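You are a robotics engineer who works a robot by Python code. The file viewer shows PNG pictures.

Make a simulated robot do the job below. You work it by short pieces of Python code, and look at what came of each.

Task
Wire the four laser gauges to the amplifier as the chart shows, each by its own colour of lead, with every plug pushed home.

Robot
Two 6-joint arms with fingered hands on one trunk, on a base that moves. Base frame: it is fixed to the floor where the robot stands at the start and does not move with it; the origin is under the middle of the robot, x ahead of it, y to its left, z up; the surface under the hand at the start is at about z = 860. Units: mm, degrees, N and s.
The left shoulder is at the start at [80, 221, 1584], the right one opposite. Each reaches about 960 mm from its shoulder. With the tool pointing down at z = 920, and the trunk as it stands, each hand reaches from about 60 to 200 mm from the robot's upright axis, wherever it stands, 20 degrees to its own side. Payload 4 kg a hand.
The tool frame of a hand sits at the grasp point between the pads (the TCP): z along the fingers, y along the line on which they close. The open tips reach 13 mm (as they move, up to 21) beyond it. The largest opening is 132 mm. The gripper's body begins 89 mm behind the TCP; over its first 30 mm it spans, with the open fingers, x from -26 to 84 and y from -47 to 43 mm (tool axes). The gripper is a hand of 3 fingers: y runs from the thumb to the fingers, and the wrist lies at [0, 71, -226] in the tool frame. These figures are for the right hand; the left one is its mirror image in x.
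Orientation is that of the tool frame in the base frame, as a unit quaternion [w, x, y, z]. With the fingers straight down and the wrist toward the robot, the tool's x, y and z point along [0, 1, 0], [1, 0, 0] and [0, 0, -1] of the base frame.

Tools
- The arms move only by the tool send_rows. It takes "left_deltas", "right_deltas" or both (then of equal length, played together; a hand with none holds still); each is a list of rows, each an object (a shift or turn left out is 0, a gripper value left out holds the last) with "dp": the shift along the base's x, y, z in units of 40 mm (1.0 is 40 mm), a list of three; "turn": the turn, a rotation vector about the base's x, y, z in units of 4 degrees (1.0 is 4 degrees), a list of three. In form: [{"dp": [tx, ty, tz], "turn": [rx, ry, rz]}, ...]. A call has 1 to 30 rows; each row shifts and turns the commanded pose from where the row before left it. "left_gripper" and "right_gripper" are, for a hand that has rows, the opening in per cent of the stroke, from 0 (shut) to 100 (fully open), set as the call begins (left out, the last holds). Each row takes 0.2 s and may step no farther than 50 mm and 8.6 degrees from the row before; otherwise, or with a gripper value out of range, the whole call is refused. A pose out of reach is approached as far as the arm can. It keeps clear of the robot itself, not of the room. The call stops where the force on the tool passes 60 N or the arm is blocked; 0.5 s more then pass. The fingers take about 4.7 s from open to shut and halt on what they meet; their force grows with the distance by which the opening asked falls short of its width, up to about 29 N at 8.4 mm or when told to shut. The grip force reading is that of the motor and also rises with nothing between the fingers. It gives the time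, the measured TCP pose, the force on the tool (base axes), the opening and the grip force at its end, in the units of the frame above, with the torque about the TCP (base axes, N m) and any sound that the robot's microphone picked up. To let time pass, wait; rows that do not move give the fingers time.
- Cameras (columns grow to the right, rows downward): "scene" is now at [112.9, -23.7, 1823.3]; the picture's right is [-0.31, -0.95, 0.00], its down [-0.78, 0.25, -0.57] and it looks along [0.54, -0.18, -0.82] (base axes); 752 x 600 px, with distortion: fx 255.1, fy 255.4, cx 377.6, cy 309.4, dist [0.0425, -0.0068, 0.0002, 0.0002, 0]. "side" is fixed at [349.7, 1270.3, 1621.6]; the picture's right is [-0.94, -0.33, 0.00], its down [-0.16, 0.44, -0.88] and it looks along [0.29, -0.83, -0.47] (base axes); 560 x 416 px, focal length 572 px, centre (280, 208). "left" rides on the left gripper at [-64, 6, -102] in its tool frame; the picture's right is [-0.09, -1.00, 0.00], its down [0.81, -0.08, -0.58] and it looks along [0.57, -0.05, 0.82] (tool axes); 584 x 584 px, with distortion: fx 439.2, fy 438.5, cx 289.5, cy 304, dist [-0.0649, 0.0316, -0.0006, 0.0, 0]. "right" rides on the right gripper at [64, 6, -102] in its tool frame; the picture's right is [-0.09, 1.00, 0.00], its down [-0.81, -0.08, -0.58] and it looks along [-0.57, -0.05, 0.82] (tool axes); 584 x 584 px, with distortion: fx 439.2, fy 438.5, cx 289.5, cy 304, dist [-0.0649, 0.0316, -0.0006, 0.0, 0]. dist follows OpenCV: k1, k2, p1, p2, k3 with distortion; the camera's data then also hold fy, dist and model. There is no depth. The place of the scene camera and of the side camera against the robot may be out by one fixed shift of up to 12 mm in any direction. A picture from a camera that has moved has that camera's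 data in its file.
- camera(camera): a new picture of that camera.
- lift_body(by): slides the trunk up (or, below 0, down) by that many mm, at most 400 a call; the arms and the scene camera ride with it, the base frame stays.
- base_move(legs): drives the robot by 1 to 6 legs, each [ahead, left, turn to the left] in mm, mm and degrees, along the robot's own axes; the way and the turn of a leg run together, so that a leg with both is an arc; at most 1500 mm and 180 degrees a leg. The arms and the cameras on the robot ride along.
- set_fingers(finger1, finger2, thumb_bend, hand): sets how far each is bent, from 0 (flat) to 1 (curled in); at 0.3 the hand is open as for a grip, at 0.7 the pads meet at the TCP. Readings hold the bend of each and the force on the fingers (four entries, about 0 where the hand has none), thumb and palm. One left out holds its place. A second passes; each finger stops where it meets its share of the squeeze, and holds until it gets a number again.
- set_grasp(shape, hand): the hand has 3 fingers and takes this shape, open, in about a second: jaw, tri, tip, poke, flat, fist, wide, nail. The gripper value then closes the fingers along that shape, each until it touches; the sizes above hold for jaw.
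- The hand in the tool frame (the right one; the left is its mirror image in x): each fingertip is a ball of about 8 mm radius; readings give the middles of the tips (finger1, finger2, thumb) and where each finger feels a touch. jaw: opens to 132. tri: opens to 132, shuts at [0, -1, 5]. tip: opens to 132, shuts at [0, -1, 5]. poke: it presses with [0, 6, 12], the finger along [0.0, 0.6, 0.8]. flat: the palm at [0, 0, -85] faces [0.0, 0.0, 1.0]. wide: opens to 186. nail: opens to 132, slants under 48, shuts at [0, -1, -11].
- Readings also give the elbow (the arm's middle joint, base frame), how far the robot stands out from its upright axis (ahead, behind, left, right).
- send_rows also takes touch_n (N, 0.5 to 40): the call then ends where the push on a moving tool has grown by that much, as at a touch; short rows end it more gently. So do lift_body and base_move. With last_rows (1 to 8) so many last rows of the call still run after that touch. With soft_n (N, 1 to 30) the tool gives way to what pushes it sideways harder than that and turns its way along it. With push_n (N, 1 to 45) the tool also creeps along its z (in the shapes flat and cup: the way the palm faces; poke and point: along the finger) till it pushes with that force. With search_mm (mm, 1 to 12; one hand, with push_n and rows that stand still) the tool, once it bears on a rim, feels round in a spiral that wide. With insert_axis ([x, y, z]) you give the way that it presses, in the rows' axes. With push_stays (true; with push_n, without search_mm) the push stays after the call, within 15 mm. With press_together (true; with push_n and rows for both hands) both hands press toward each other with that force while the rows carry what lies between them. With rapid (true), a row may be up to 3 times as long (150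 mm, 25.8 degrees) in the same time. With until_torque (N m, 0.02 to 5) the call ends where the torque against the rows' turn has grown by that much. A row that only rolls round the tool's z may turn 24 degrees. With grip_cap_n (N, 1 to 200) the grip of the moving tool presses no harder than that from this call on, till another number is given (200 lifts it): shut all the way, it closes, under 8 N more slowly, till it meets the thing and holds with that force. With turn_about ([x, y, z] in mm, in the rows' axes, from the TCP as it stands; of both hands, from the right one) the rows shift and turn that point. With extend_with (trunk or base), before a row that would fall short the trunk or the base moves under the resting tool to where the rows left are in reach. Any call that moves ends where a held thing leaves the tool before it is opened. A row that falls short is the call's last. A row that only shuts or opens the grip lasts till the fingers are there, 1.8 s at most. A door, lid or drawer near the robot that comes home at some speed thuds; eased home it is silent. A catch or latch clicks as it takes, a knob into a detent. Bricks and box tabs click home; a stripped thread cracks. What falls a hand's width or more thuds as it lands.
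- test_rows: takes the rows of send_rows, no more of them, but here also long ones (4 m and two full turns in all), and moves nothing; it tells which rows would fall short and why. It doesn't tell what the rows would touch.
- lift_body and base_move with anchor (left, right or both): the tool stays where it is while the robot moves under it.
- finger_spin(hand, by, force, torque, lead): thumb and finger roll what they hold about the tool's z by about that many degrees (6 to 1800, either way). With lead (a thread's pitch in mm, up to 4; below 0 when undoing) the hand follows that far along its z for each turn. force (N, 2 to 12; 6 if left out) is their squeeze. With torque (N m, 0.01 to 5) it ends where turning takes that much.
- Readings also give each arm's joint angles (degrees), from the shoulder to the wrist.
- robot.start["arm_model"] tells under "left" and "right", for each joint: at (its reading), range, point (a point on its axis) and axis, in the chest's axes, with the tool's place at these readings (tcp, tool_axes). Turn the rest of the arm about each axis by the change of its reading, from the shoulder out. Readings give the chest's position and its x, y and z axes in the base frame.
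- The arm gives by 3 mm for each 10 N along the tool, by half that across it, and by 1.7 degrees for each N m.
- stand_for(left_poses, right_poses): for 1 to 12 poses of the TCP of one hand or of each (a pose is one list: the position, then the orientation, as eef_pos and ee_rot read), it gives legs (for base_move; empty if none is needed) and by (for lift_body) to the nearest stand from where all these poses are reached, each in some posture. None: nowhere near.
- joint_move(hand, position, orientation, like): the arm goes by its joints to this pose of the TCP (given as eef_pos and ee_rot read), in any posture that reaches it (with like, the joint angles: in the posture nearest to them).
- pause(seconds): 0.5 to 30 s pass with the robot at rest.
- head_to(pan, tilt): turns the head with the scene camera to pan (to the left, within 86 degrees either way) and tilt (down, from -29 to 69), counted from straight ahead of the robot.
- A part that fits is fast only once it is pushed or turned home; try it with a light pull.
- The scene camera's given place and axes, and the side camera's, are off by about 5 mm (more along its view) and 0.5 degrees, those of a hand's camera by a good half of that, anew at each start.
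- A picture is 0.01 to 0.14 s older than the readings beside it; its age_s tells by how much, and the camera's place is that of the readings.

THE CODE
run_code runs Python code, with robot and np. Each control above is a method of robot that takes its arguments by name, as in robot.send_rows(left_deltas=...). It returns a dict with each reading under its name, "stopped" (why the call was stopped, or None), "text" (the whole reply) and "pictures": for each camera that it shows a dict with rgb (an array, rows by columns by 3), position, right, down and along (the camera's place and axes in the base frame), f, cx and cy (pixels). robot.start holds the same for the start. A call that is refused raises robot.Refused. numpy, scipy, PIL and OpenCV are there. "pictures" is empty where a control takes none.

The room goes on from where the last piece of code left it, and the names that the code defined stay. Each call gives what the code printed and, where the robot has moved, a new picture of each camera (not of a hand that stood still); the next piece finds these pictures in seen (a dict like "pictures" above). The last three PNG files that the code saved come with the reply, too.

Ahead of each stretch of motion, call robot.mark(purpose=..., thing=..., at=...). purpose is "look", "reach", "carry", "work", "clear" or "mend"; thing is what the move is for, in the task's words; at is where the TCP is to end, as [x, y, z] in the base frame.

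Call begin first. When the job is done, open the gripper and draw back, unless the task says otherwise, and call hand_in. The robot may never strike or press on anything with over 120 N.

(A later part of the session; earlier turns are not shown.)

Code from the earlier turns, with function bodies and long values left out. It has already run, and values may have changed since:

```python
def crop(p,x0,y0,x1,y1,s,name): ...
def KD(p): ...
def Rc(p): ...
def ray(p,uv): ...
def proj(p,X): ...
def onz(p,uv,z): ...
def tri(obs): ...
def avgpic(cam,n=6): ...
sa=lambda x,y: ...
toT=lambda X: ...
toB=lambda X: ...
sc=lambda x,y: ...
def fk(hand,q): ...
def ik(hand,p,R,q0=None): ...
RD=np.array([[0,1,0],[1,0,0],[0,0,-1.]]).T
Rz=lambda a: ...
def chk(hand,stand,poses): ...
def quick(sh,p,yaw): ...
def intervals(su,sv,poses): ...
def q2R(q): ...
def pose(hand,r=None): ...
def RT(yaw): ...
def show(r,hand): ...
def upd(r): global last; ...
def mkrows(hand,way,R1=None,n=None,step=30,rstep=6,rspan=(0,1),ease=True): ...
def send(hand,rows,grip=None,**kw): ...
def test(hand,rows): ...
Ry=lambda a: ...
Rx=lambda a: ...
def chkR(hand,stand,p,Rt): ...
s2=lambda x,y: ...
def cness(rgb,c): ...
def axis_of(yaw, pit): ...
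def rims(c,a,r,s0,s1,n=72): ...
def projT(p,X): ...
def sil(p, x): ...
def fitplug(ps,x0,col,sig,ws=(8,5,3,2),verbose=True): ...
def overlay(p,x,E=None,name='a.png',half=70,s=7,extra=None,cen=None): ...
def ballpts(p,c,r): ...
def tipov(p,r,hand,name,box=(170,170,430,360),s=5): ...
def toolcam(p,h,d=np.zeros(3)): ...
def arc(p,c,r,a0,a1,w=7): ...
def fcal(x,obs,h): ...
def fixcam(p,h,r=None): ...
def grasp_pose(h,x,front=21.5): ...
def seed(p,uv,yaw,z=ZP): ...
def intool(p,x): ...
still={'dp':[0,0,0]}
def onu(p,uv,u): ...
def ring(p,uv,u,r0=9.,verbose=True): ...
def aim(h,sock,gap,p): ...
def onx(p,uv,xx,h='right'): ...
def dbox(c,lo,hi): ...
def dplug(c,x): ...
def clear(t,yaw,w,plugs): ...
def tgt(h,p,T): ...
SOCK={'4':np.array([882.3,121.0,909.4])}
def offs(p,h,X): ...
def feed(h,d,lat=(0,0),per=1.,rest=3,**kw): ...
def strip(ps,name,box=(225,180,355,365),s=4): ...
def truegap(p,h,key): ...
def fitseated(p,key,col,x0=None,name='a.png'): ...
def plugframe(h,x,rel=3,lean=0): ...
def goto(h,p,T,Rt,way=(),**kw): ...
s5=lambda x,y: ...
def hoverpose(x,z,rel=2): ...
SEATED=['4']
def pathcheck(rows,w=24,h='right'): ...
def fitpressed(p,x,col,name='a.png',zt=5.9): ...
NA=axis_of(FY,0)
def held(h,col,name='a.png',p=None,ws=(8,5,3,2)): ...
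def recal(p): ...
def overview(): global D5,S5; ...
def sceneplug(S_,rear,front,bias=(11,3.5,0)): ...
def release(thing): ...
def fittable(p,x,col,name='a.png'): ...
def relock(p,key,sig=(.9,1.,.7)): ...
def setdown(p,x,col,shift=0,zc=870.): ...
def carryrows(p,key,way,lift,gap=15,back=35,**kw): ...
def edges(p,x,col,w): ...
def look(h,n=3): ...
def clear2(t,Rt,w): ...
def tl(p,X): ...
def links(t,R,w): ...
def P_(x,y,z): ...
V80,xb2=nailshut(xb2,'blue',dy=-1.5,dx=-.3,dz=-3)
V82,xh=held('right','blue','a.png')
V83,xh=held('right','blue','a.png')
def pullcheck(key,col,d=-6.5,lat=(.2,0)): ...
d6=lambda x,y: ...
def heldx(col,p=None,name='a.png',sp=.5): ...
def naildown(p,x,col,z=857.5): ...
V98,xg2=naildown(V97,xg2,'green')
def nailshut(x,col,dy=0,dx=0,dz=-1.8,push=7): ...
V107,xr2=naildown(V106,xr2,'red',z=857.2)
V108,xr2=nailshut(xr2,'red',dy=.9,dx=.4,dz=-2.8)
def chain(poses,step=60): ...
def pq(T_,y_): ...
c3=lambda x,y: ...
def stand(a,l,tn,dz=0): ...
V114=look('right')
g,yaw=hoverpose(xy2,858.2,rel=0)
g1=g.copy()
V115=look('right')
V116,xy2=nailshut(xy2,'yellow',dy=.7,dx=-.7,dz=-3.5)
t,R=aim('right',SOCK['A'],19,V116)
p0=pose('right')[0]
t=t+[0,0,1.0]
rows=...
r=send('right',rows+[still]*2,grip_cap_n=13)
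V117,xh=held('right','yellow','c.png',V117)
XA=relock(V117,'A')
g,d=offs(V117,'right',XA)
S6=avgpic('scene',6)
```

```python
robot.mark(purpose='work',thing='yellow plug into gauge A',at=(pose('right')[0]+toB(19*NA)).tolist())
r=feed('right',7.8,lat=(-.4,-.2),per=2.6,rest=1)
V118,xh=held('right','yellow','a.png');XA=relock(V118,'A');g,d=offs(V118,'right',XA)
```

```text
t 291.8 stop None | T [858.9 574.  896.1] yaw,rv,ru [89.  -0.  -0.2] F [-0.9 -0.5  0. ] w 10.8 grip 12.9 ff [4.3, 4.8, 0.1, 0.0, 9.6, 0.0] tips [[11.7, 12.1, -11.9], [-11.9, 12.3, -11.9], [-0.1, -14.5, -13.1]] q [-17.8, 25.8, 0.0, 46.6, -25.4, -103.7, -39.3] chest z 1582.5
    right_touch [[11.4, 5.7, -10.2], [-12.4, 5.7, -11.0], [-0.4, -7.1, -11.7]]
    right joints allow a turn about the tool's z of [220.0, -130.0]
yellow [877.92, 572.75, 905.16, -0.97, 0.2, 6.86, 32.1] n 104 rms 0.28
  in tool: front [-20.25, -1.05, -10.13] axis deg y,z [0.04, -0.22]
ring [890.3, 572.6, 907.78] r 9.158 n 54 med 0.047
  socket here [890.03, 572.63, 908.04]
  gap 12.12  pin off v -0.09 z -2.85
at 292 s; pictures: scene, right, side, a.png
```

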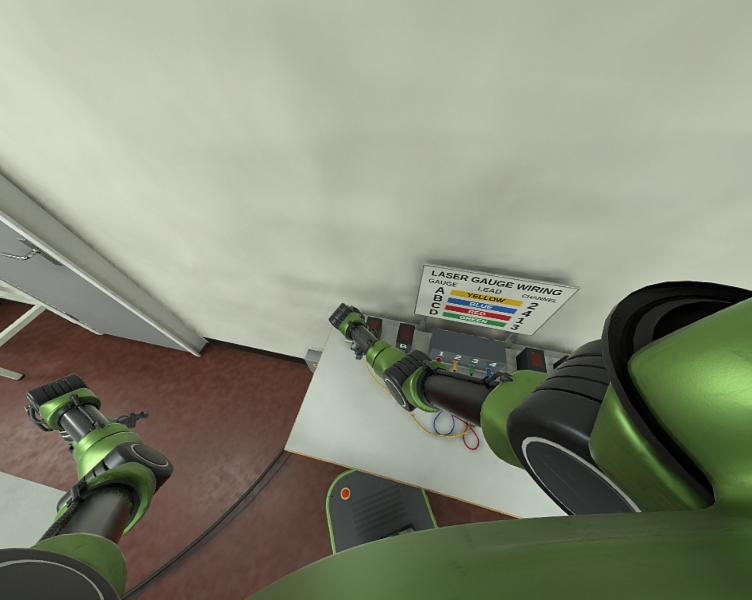

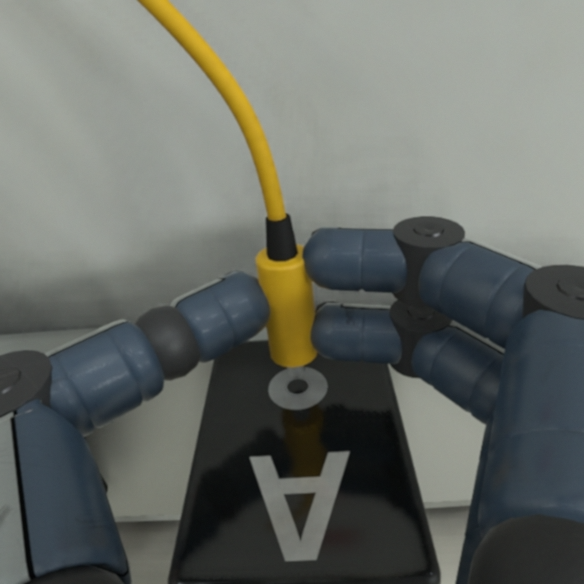

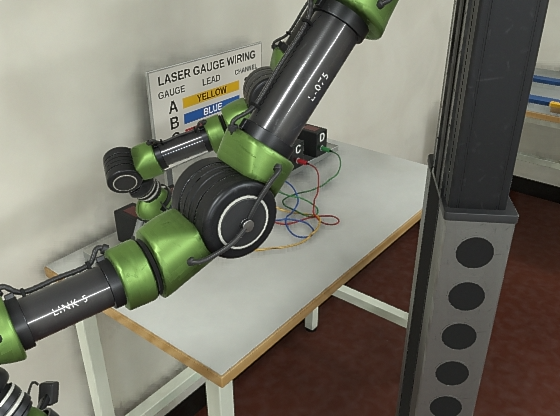

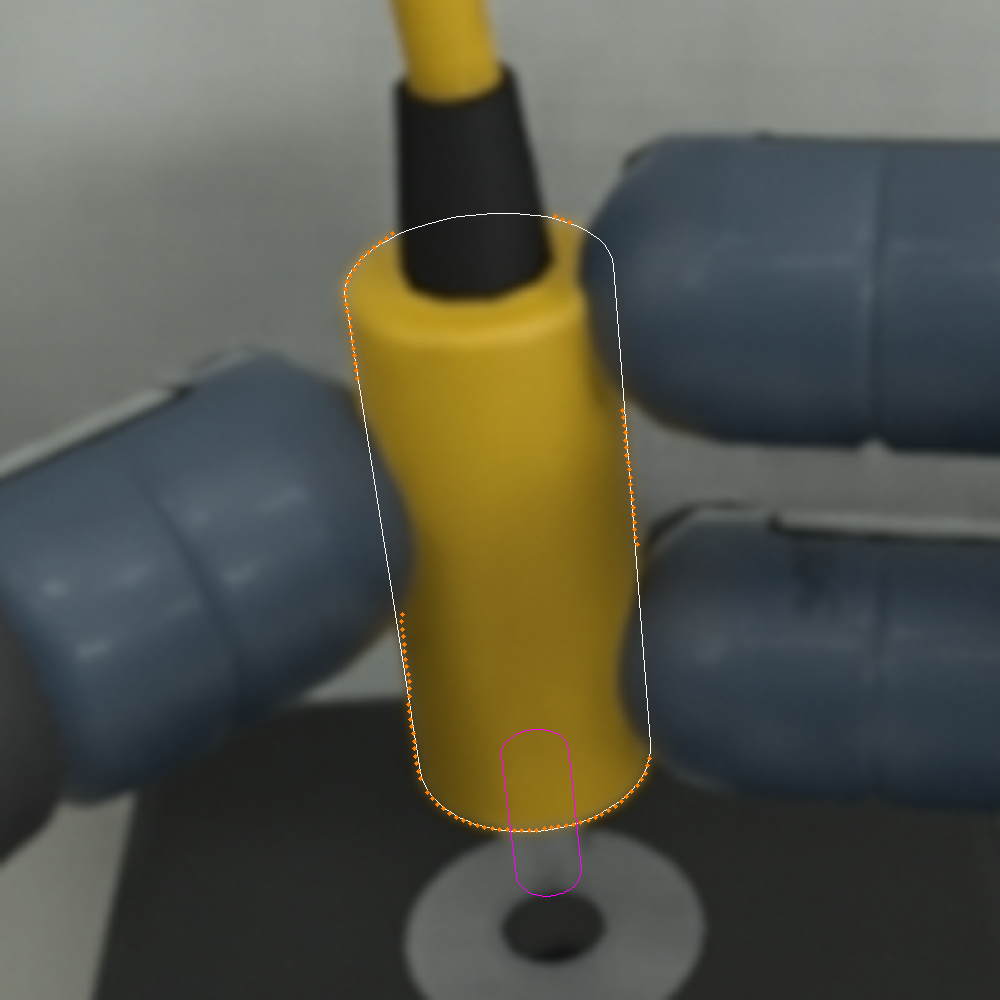

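```python
r=feed('right',1.0,lat=(.15,1.6),per=1,rest=1)
V119,xh=held('right','yellow','a.png');XA=relock(V119,'A');g,d=offs(V119,'right',XA)
```

```text
t 295.4 stop None | T [860.2 573.6 897.9] yaw,rv,ru [89.  -0.  -0.2] F [-0.4 -0.1  0.2] w 10.8 grip 13.0 ff [4.1, 4.9, 0.1, 0.0, 9.3, 0.0] tips [[12.4, 12.5, -10.4], [-11.8, 11.4, -11.2], [0.4, -13.1, -12.9]] q [-17.6, 25.8, 0.0, 46.9, -25.6, -104.0, -39.6] chest z 1582.5
    right_touch [[10.9, 6.0, -10.1], [-12.2, 6.9, -11.0], [0.2, -6.7, -12.1]]
    right joints allow a turn about the tool's z of [220.0, -130.0]
yellow [879.28, 572.03, 907.73, -0.56, 0.18, 6.85, 31.99] n 82 rms 0.26
  in tool: front [-20.14, -0.58, -10.16] axis deg y,z [0.46, -0.24]
ring [890.3, 571.53, 907.79] r 9.199 n 48 med 0.043
  socket here [889.89, 571.57, 908.21]
  gap 10.62  pin off v 0.34 z -0.45
at 295 s; pictures: scene, side, a.png
```

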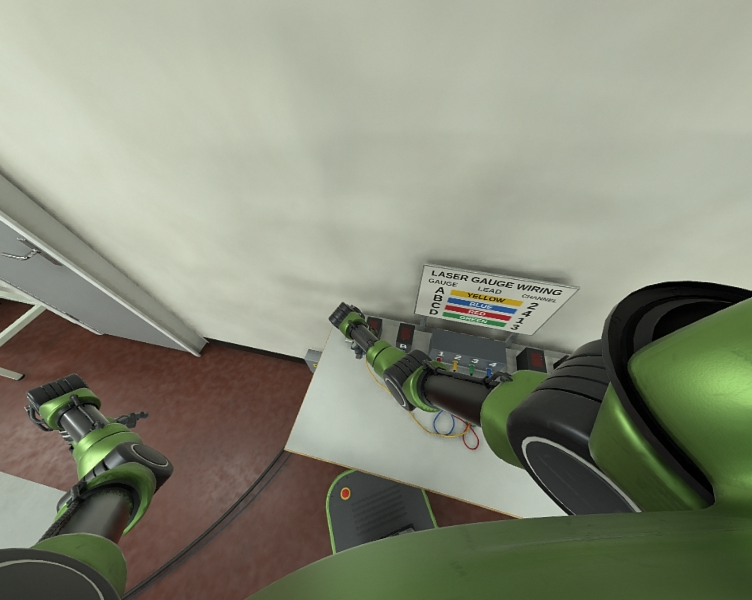

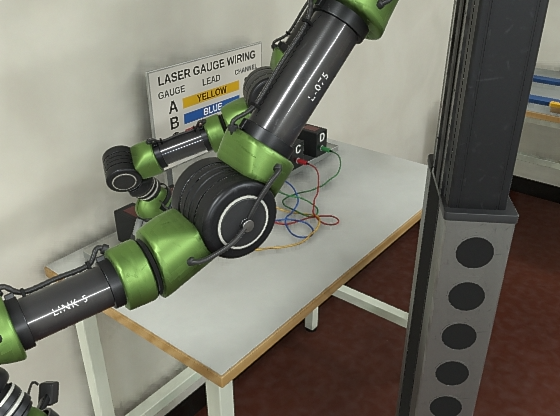

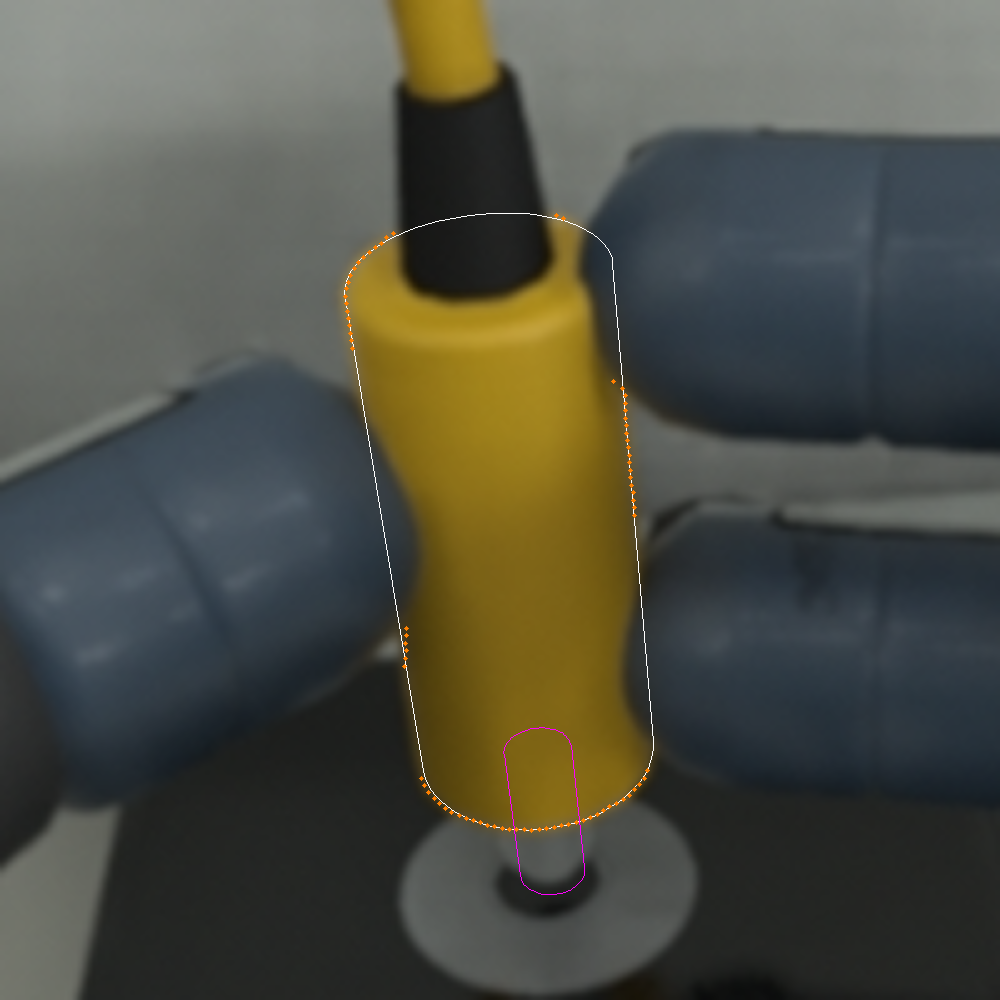

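```python
r=feed('right',8.5,lat=(-.1,-.1),per=1.25,rest=2)
V120,xh=held('right','yellow','a.png');XA=relock(V120,'A');g,d=offs(V120,'right',XA);truegap(V120,'right','A')
xs,XA=fitseated(V120,'A','yellow',xh,name=None)
strip([V83,V119,V120],'b.png')
```

```text
t 300.2 stop None | T [864.1 571.3 899.1] yaw,rv,ru [89.   0.2 -0.4] F [-3.4 -0.7 -0.8] w 10.7 grip 13.3 ff [4.7, 4.2, 0.0, 0.1, 9.7, 0.0] tips [[12.4, 12.5, -10.4], [-11.8, 11.4, -11.2], [0.4, -13.1, -12.9]] q [-17.2, 26.8, 0.0, 45.3, -25.7, -103.3, -39.8] chest z 1583.0
    left_mean force [0.32, -0.02, -0.07]
    right_mean force [-3.08, 0.72, -1.47]
    right_touch [[12.2, 6.1, -10.7], [-11.7, 5.4, -10.9], [-0.1, -7.2, -11.7]]
    right joints allow a turn about the tool's z of [220.0, -120.0]
  mean F (bench) [-3.15, -0.27, -1.47]
yellow [883.38, 570.88, 909.01, -0.9, -0.01, 6.84, 31.6] n 94 rms 0.27
  in tool: front [-19.24, -0.8, -10.14] axis deg y,z [0.11, -0.17]
ring [890.3, 570.84, 908.85] r 9.245 n 40 med 0.049
  socket here [890.2, 570.85, 908.96]
  gap 6.82  pin off v -0.08 z 0.05
  gap along axis 6.78 (ring r 9.25)
ring [890.3, 570.84, 908.85] r 9.245 n 40 med 0.049
  socket here [890.2, 570.85, 908.96]
  seated: gap 7.22 yaw -1.0 pitch -2.0 dv -0.09 r 6.81 L 31.65 n 93
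  in tool: front [-18.84, -0.79, -10.34] axis deg y,z [-0.01, 1.8]
at 300 s; pictures: scene, right, side, a.png, b.png
```

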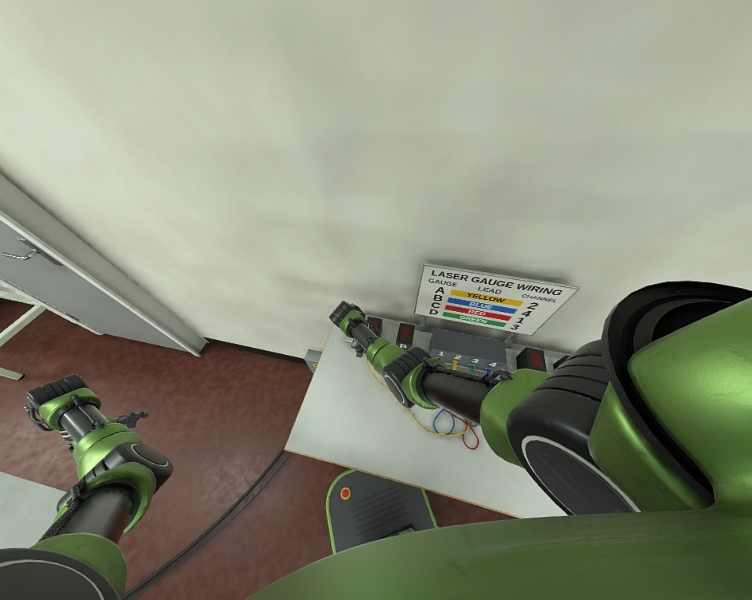

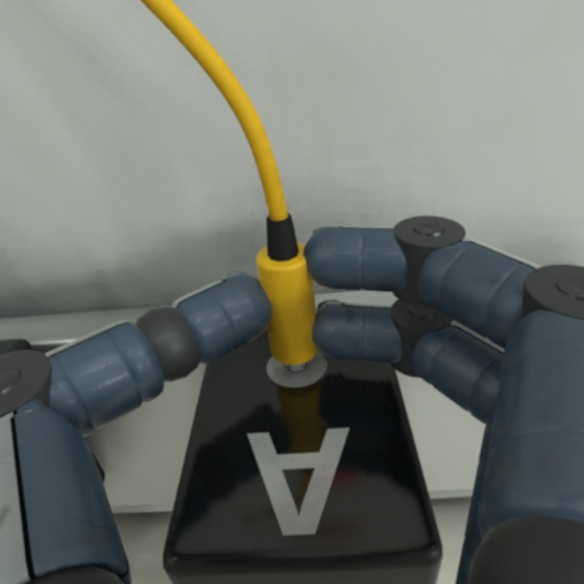

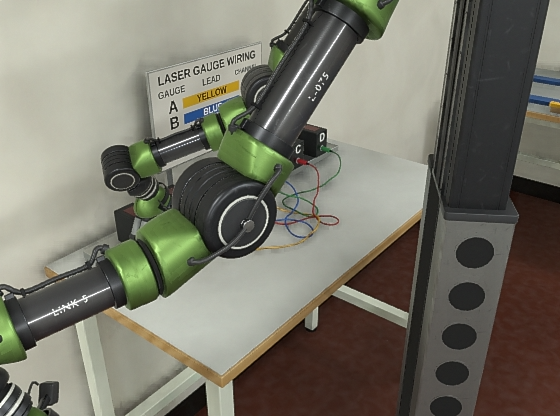

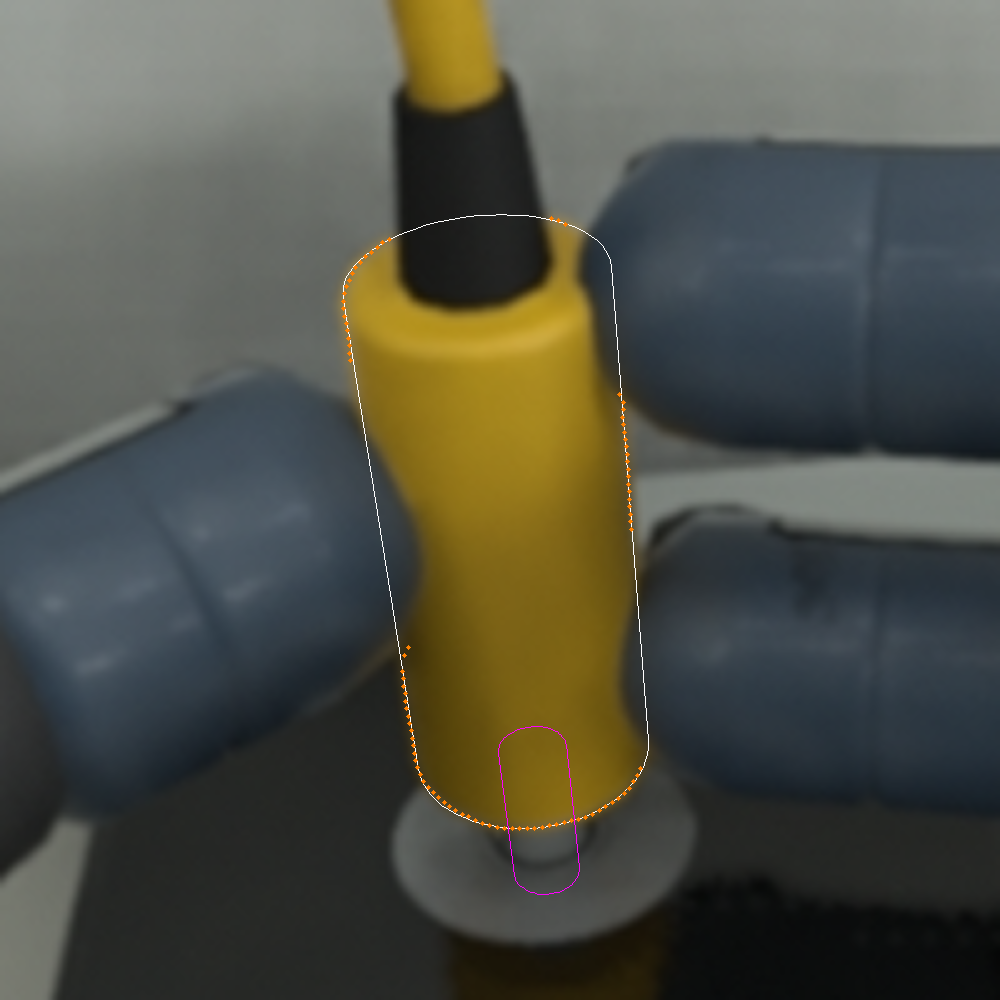

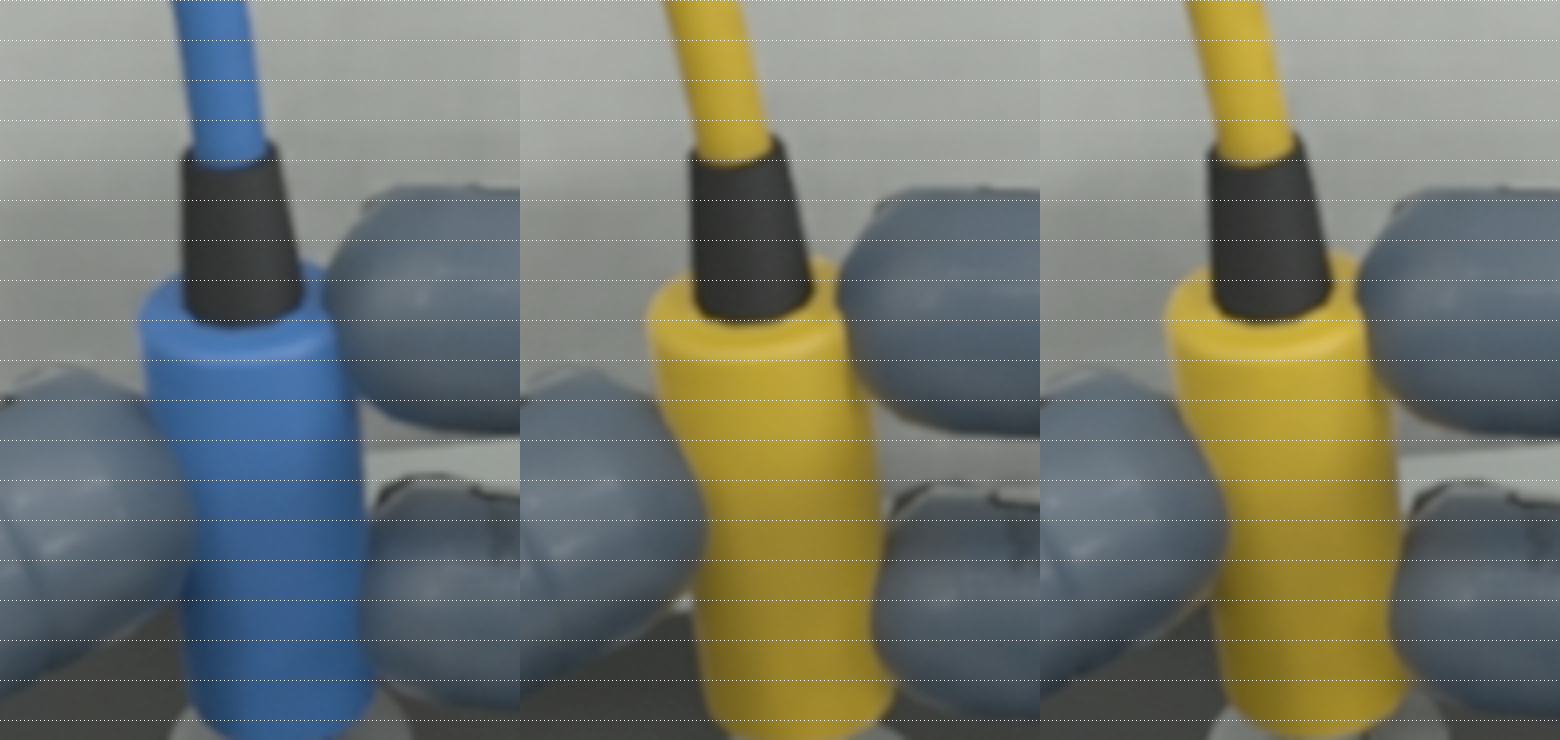

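```python
rows=[{'dp':(toB(NA*.4+[0,0,-1.4])/40).tolist()}]+[{'dp':(toB(NA*1.4)/40).tolist()}]*2
r=send('right',rows+[still]*2,grip_cap_n=15);print(np.round(toT(r['right_mean force']),2))
V121,xh=held('right','yellow','a.png');XA=relock(V121,'A');g,d=offs(V121,'right',XA);truegap(V121,'right','A')
xs,XA=fitseated(V121,'A','yellow',xh,name=None)
strip([V119,V120,V121],'b.png')
```

```text
t 301.3 stop None | T [868.  571.5 897.4] yaw,rv,ru [89.   0.2 -0.4] F [-7.5 -0.4  1. ] w 10.4 grip 14.9 ff [5.7, 6.7, 0.0, 0.0, 12.9, 0.1] tips [[12.4, 12.5, -10.4], [-11.9, 12.0, -11.8], [0.4, -13.1, -12.9]] q [-16.9, 27.6, 0.0, 43.6, -25.8, -102.4, -39.7] chest z 1583.6
    left_mean force [-0.09, 0.38, -0.34]
    right_mean force [-6.86, 2.29, 1.41]
    right_touch [[10.9, 6.3, -10.3], [-11.6, 6.1, -10.9], [-0.2, -7.3, -11.3]]
    right joints allow a turn about the tool's z of [220.0, -120.0]
[-7.2  0.1  1.4]
yellow [887.24, 571.21, 906.59, -1.04, -0.0, 6.86, 32.15] n 95 rms 0.26
  in tool: front [-19.59, -1.02, -10.19] axis deg y,z [-0.01, -0.19]
ring [890.3, 571.43, 909.1] r 9.165 n 39 med 0.042
  socket here [890.55, 571.41, 908.82]
  gap 3.31  pin off v -0.26 z -2.24
  gap along axis 5.37 (ring r 9.16)
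ring [890.3, 571.43, 909.1] r 9.165 n 39 med 0.042
  socket here [890.55, 571.41, 908.82]
  seated: gap 5.37 yaw -1.2 pitch -1.0 dv -0.10 r 6.68 L 31.65 n 96
  in tool: front [-17.51, -0.87, -12.52] axis deg y,z [-0.12, 0.85]
at 301 s; pictures: scene, side, a.png, b.png
```

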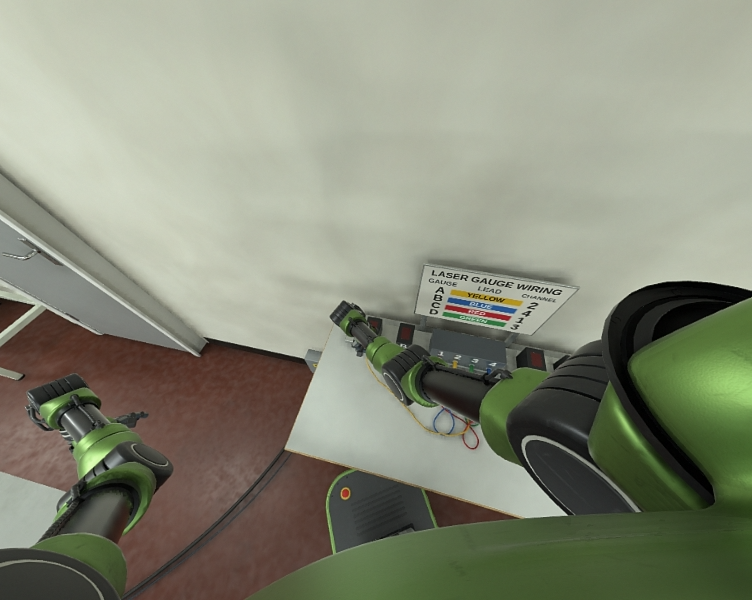

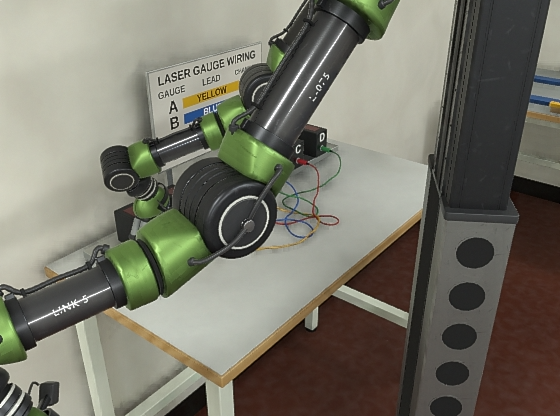

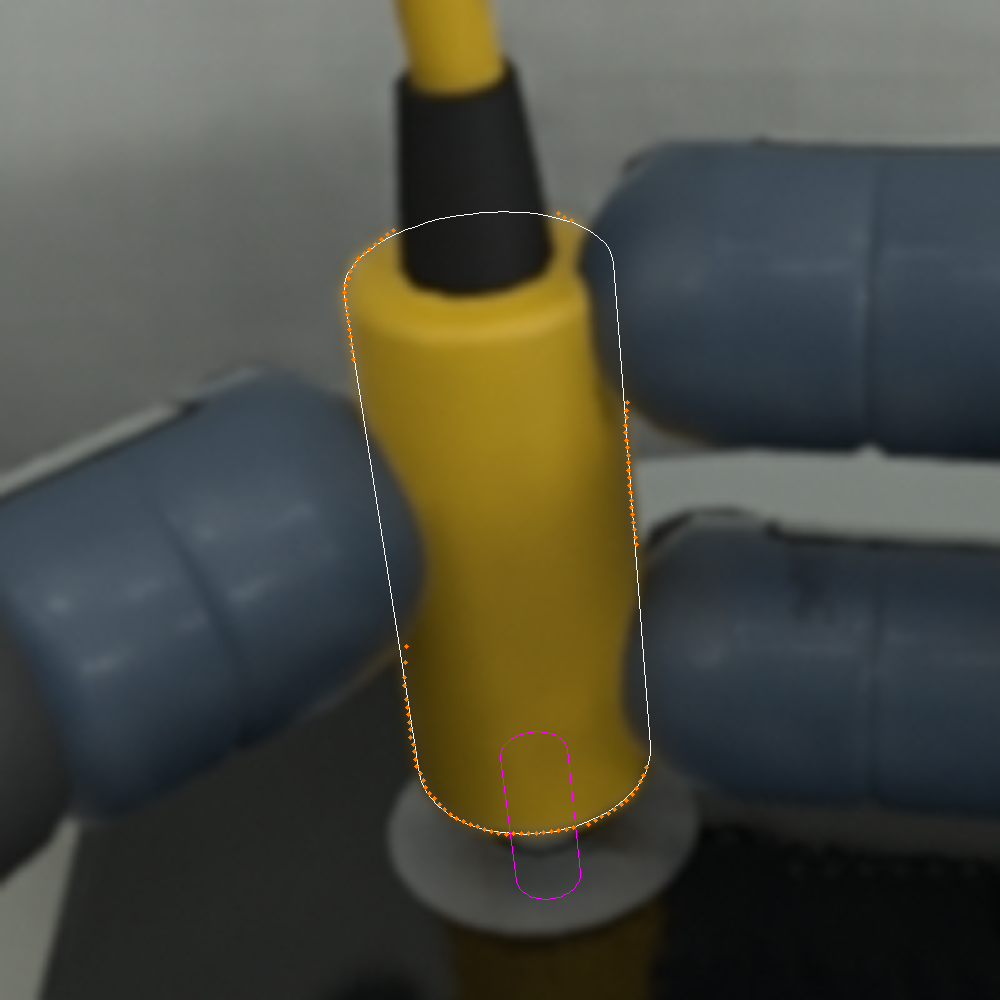

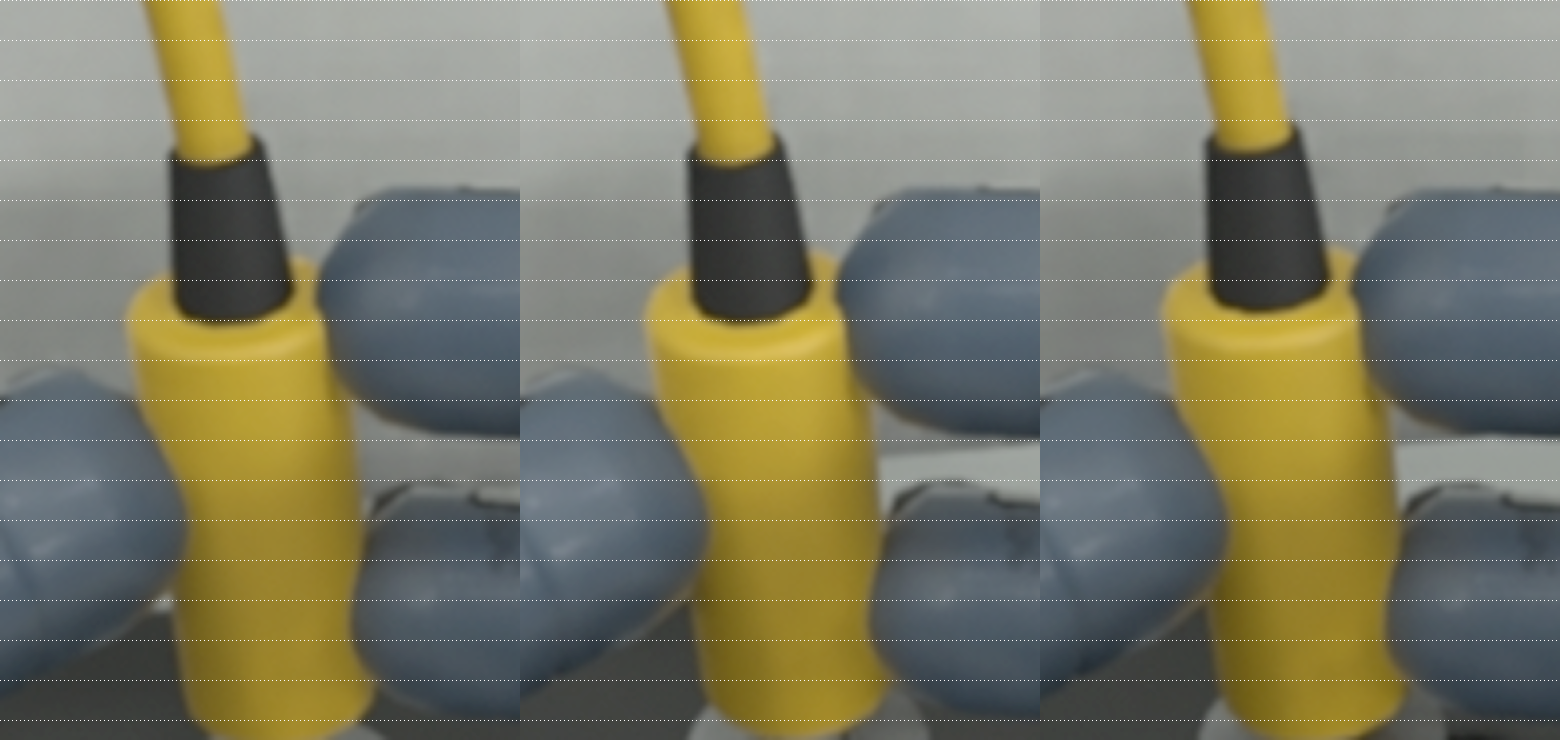

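```python
r=feed('right',6.3,lat=(0,.6),per=1.3,rest=2,grip_cap_n=19)
V122=look('right');xs,XA=fitseated(V122,'A','yellow')
strip([V120,V121,V122],'b.png')
```

```text
t 302.8 stop None | T [873.1 571.3 897.2] yaw,rv,ru [89.1  0.2 -0.4] F [-11.9  -0.1   1.3] w 10.1 grip 18.7 ff [7.6, 9.8, 0.1, 0.0, 16.0, 0.0] tips [[12.4, 12.5, -10.4], [-11.9, 12.0, -11.8], [0.4, -13.1, -12.9]] q [-16.4, 28.6, 0.0, 42.0, -26.0, -101.7, -40.0] chest z 1582.7
    left_mean force [-0.22, 0.53, -0.26]
    right_mean force [-10.38, 3.81, 0.24]
    right_touch [[11.2, 6.4, -11.1], [-13.4, 8.0, -10.9], [0.2, -7.2, -12.5]]
    right joints allow a turn about the tool's z of [220.0, -120.0]
    heard snap
  mean F (bench) [-11.05, 0.42, 0.24]
ring [890.3, 571.35, 908.18] r 9.281 n 30 med 0.003
  socket here [889.83, 571.4, 908.72]
  seated: gap -0.11 yaw -0.5 pitch -2.1 dv -0.23 r 6.70 L 31.65 n 93
  in tool: front [-17.45, -0.75, -11.71] axis deg y,z [0.46, 1.95]
at 303 s; pictures: scene, right, side, a.png, b.png
```

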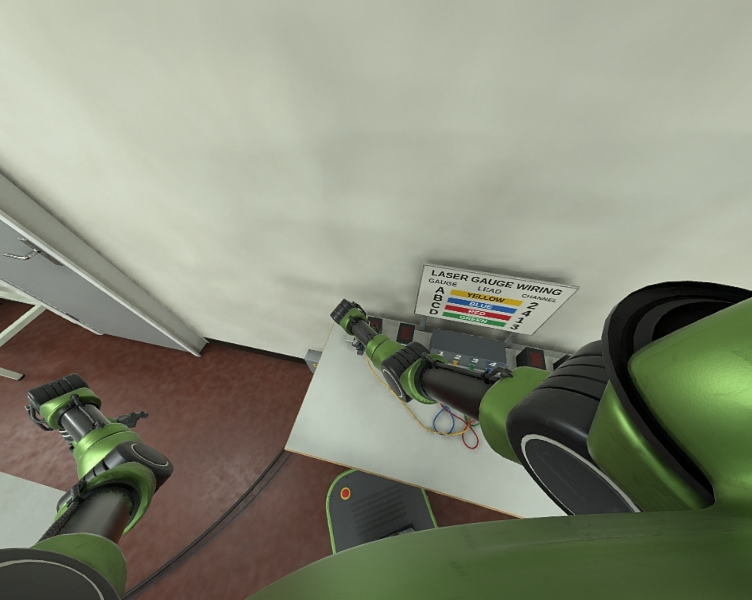

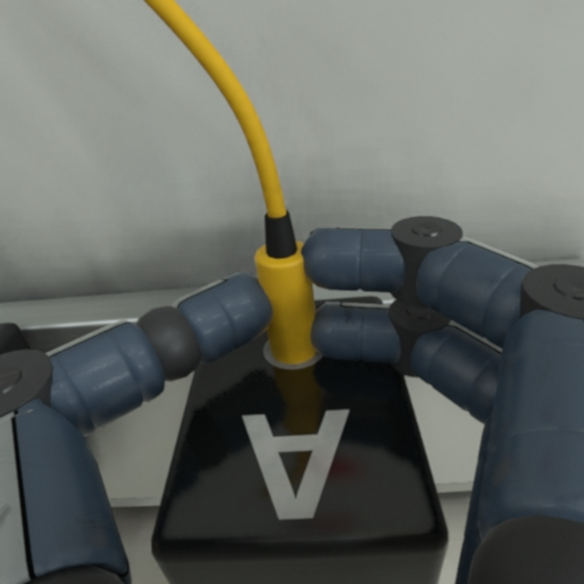

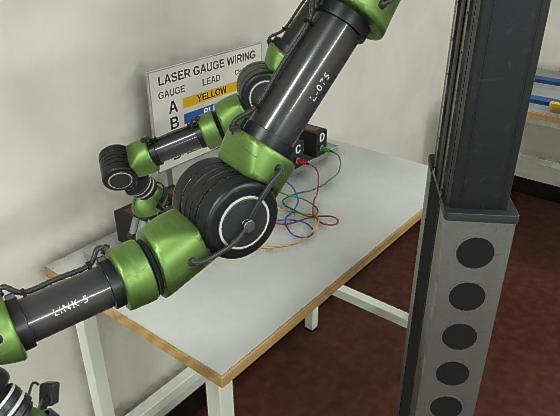

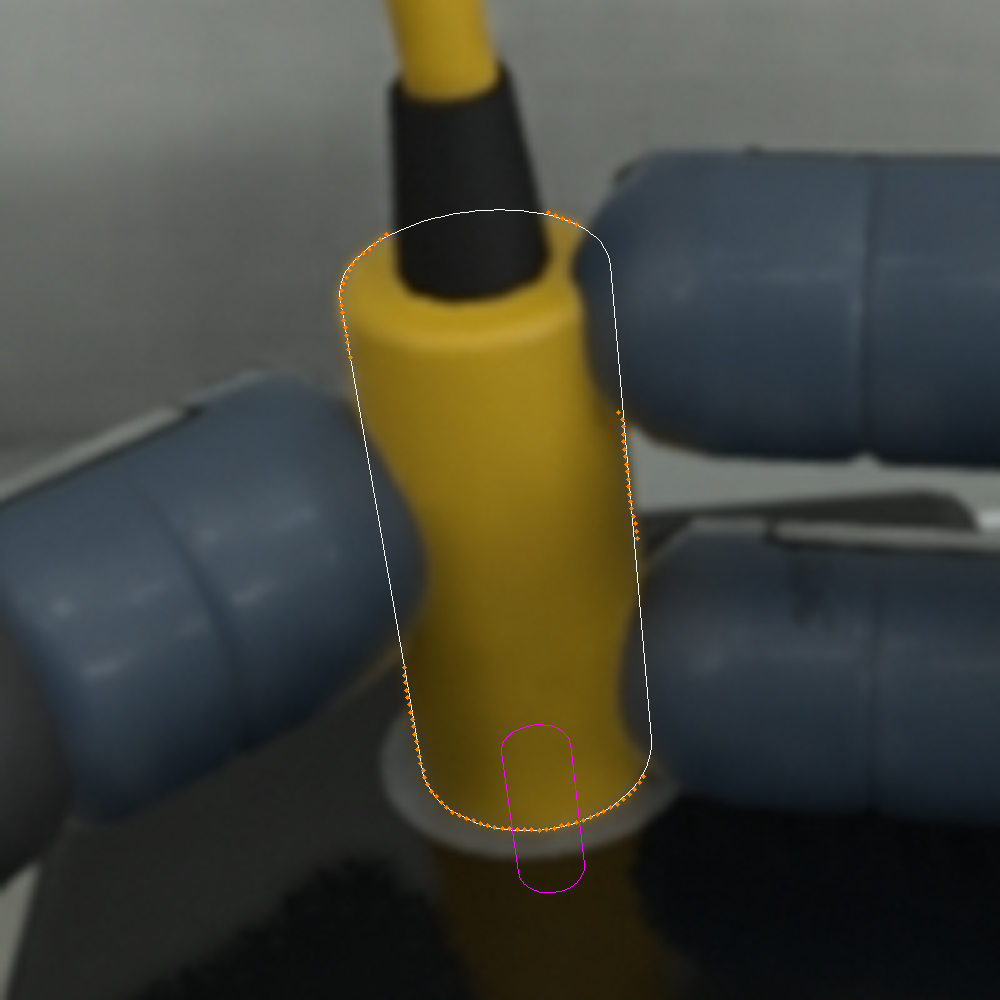

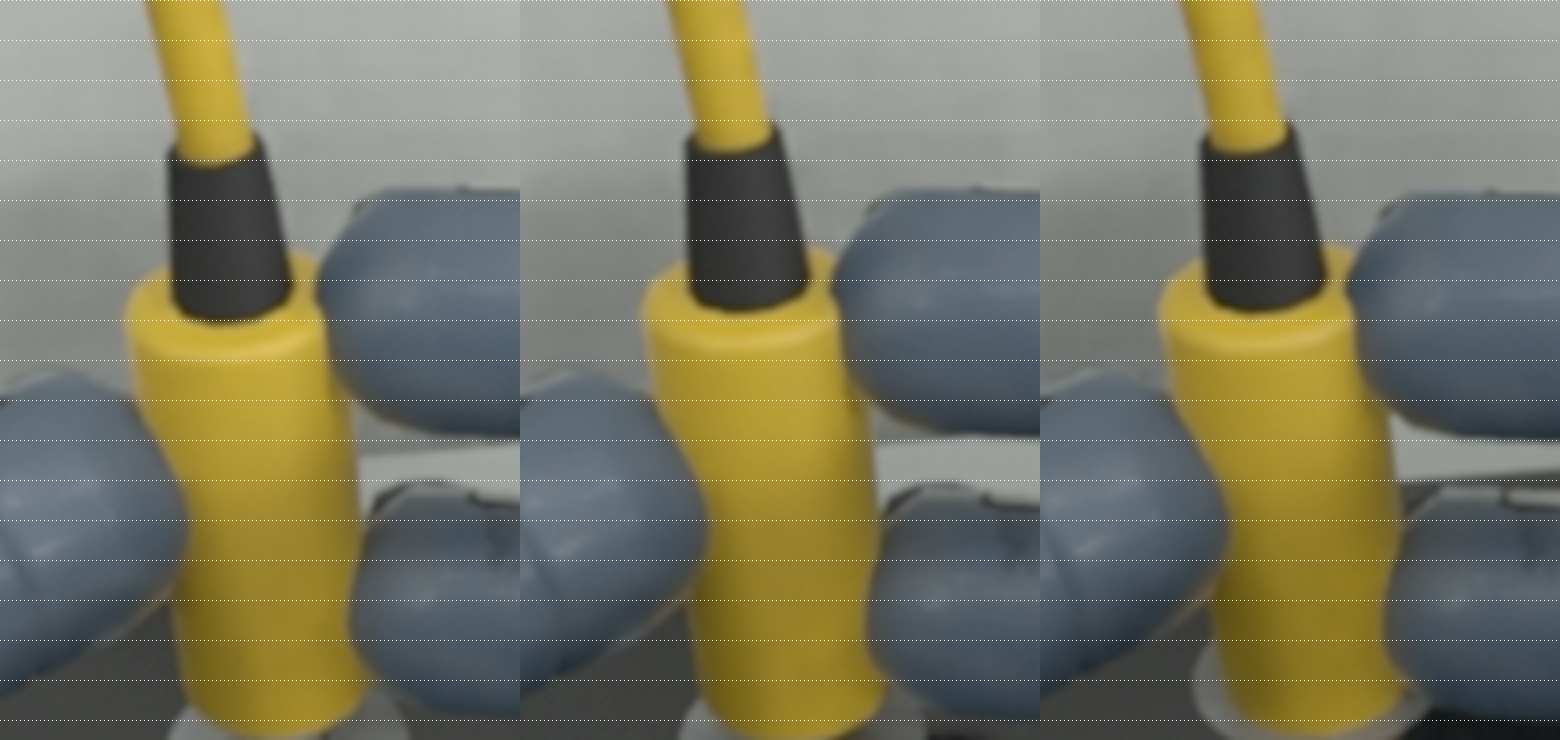

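```python
V123=pullcheck('A','yellow',d=-7,lat=(0,-.4))
print(SEATED)
p0=pose('right')[0];END=toB([650,640,985])
rows=mkrows('right',[p0+toB([-14,0,32]),toB([790,585,945]),END],RT(150),rspan=(.1,.85),n=16)
print(max(np.linalg.norm(r_['turn'])*4 for r_ in rows));pathcheck(rows,22);test('right',rows)
```

```text
t 303.9 stop None | T [871.4 572.7 897.5] yaw,rv,ru [89.  -0.1 -0.3] F [ 2.1  2.9 -0.3] w 10.1 grip 18.8 ff [7.8, 9.2, 0.1, 0.0, 15.2, 0.1] tips [[12.4, 12.5, -10.4], [-11.9, 12.0, -11.8], [0.4, -13.1, -12.9]] q [-16.6, 27.7, 0.0, 43.8, -26.0, -102.4, -40.0] chest z 1583.6
    left_mean force [-0.3, -0.2, 0.38]
    right_mean force [0.79, 1.72, -0.26]
    right_touch [[10.5, 6.0, -10.4], [-11.3, 6.1, -11.3], [-0.2, -8.1, -12.8]]
    right joints allow a turn about the tool's z of [220.0, -120.0]
  mean F (bench) [0.22, 1.88, -0.26]
ring [890.3, 571.84, 907.41] r 9.343 n 30 med 0.041
  socket here [889.35, 571.93, 908.51]
  seated: gap -0.19 yaw -0.0 pitch -1.5 dv -0.16 r 6.72 L 31.65 n 92
  in tool: front [-18.4, -0.47, -11.41] axis deg y,z [0.92, 1.51]
['4', 'D', '2', 'B', '1', '3', 'C']
7.585398012633218
clear boxes [ -7  -4   2  18  37  53  70  87 105 122 138 153 168 180 188 190] 
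 plugs [ 70  74  80  87  95 105 120 138 157 177 196 214 229 240 247 249]
every row is in reach
right fingertips at the last pose, as now bent (base frame): [[798.0, 408.0, 997.0], [816.0, 424.0, 998.0], [823.0, 398.0, 999.0]]
at 304 s; pictures: scene, side, c.png
```

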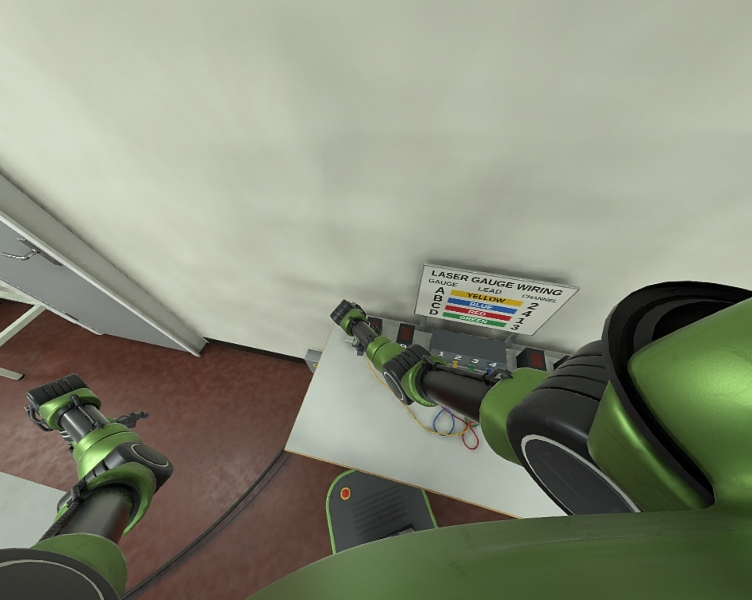

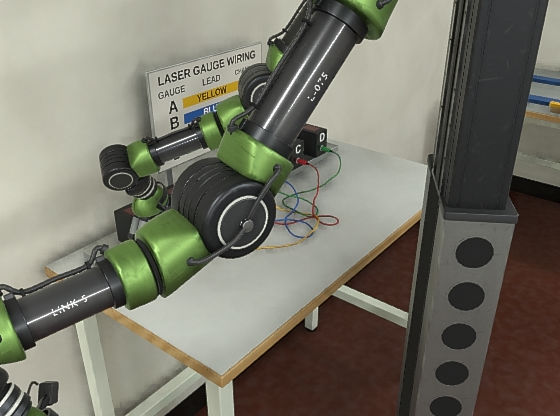

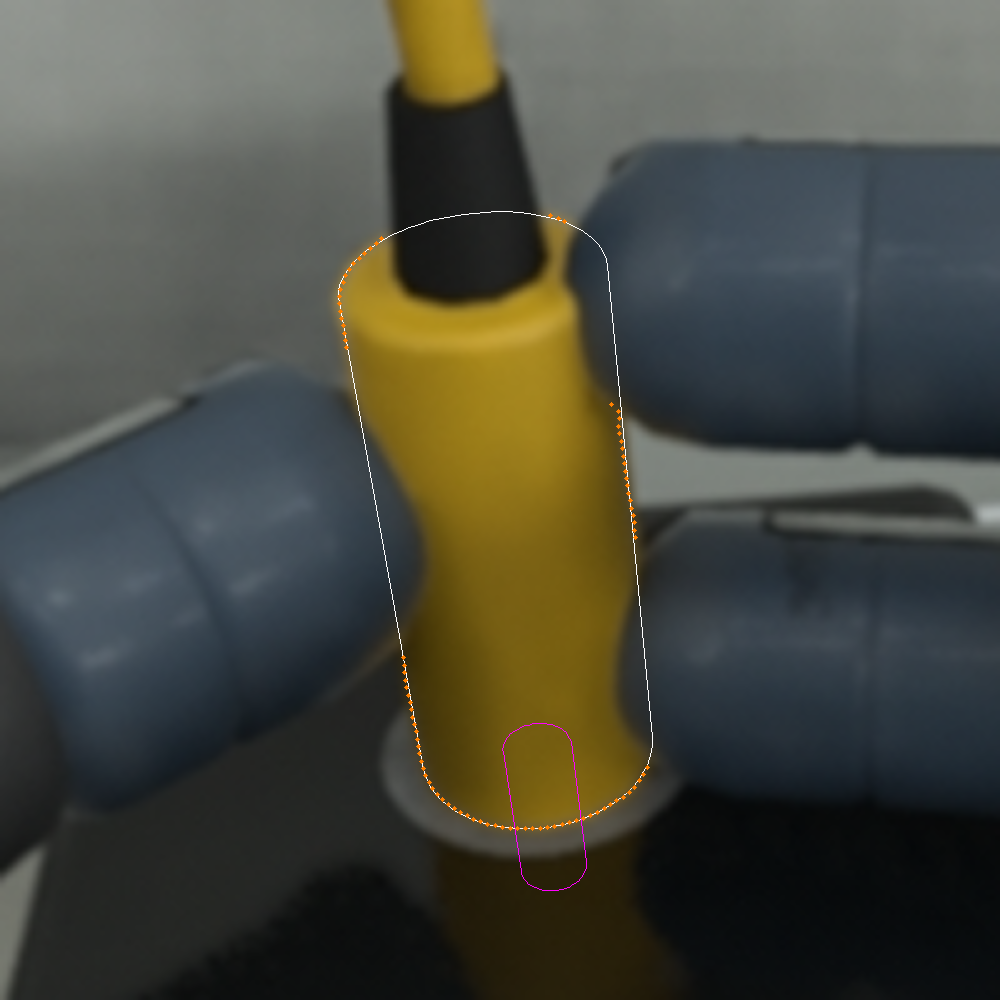

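```python
V123=pullcheck('A','yellow',d=-1.4,lat=(.5,0))
print(SEATED)
p0=pose('right')[0];END=toB([640,440,935])
rows=mkrows('right',[p0+toB([-14,0,32]),toB([780,545,935]),END],RT(150),rspan=(.1,.85),n=16)
print(max(np.linalg.norm(r_['turn'])*4 for r_ in rows));pathcheck(rows,40);test('right',rows)
```

```text
t 304.6 stop None | T [871.  572.9 897.5] yaw,rv,ru [88.9 -0.1 -0.3] F [ 5.2 -0.4 -0.8] w 10.0 grip 18.6 ff [7.3, 7.7, 0.0, 0.0, 16.0, 0.0] tips [[12.4, 12.5, -10.4], [-11.9, 12.0, -11.8], [0.4, -13.1, -12.9]] q [-16.7, 27.7, 0.0, 43.9, -25.9, -102.5, -39.8] chest z 1582.7
    left_mean force [0.46, -0.15, -0.3]
    right_mean force [4.5, -1.75, -0.91]
    right_touch [[11.5, 5.9, -11.1], [-12.1, 6.3, -11.5], [0.3, -6.9, -12.9]]
    right joints allow a turn about the tool's z of [220.0, -120.0]
  mean F (bench) [4.82, -0.27, -0.91]
ring [890.3, 571.82, 907.4] r 9.327 n 31 med 0.047
  socket here [889.39, 571.91, 908.45]
  seated: gap -0.18 yaw -0.2 pitch -1.3 dv -0.17 r 6.72 L 31.65 n 92
  in tool: front [-18.76, -0.64, -11.32] axis deg y,z [0.82, 1.25]
t 307.5 stop None | T [872.  572.  898.5] yaw,rv,ru [88.9 -0.1 -0.3] F [-0.2 -0.1  0.3] w 21.9 grip 0.0 ff [0.1, 0.2, 0.1, 0.1, 0.1, 0.0] tips [[12.9, 19.3, -11.4], [-12.1, 18.8, -10.2], [0.5, -20.1, -11.5]] q [-16.6, 27.6, 0.0, 44.1, -26.0, -102.7, -40.1] chest z 1584.2
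    left_mean force [-0.1, 0.12, 0.06]
    right_mean force [0.13, -0.28, 0.15]
    right joints allow a turn about the tool's z of [220.0, -120.0]
ring [890.3, 571.57, 907.13] r 9.222 n 43 med 0.054
  socket here [889.59, 571.64, 907.97]
  seated: gap 0.22 yaw -0.4 pitch -2.3 dv 0.04 r 6.73 L 31.64 n 189
  in tool: front [-18.16, -0.27, -10.22] axis deg y,z [0.63, 2.24]
['4', 'D', '2', 'B', '1', '3', 'C', 'A']
7.5994533960995385
clear boxes [ -7  -3   5  23  47  60  73  87 102 116 130 143 157 168 176 178] 
 plugs [ 12  15  22  25  35  54  79  86  96 108 120 133 146 157 165 167]
every row is in reach
right fingertips at the last pose, as now bent (base frame): [[720.0, 228.0, 946.0], [738.0, 244.0, 946.0], [755.0, 207.0, 946.0]]
at 308 s; pictures: scene, right, side, c.png, a.png, b.png
```

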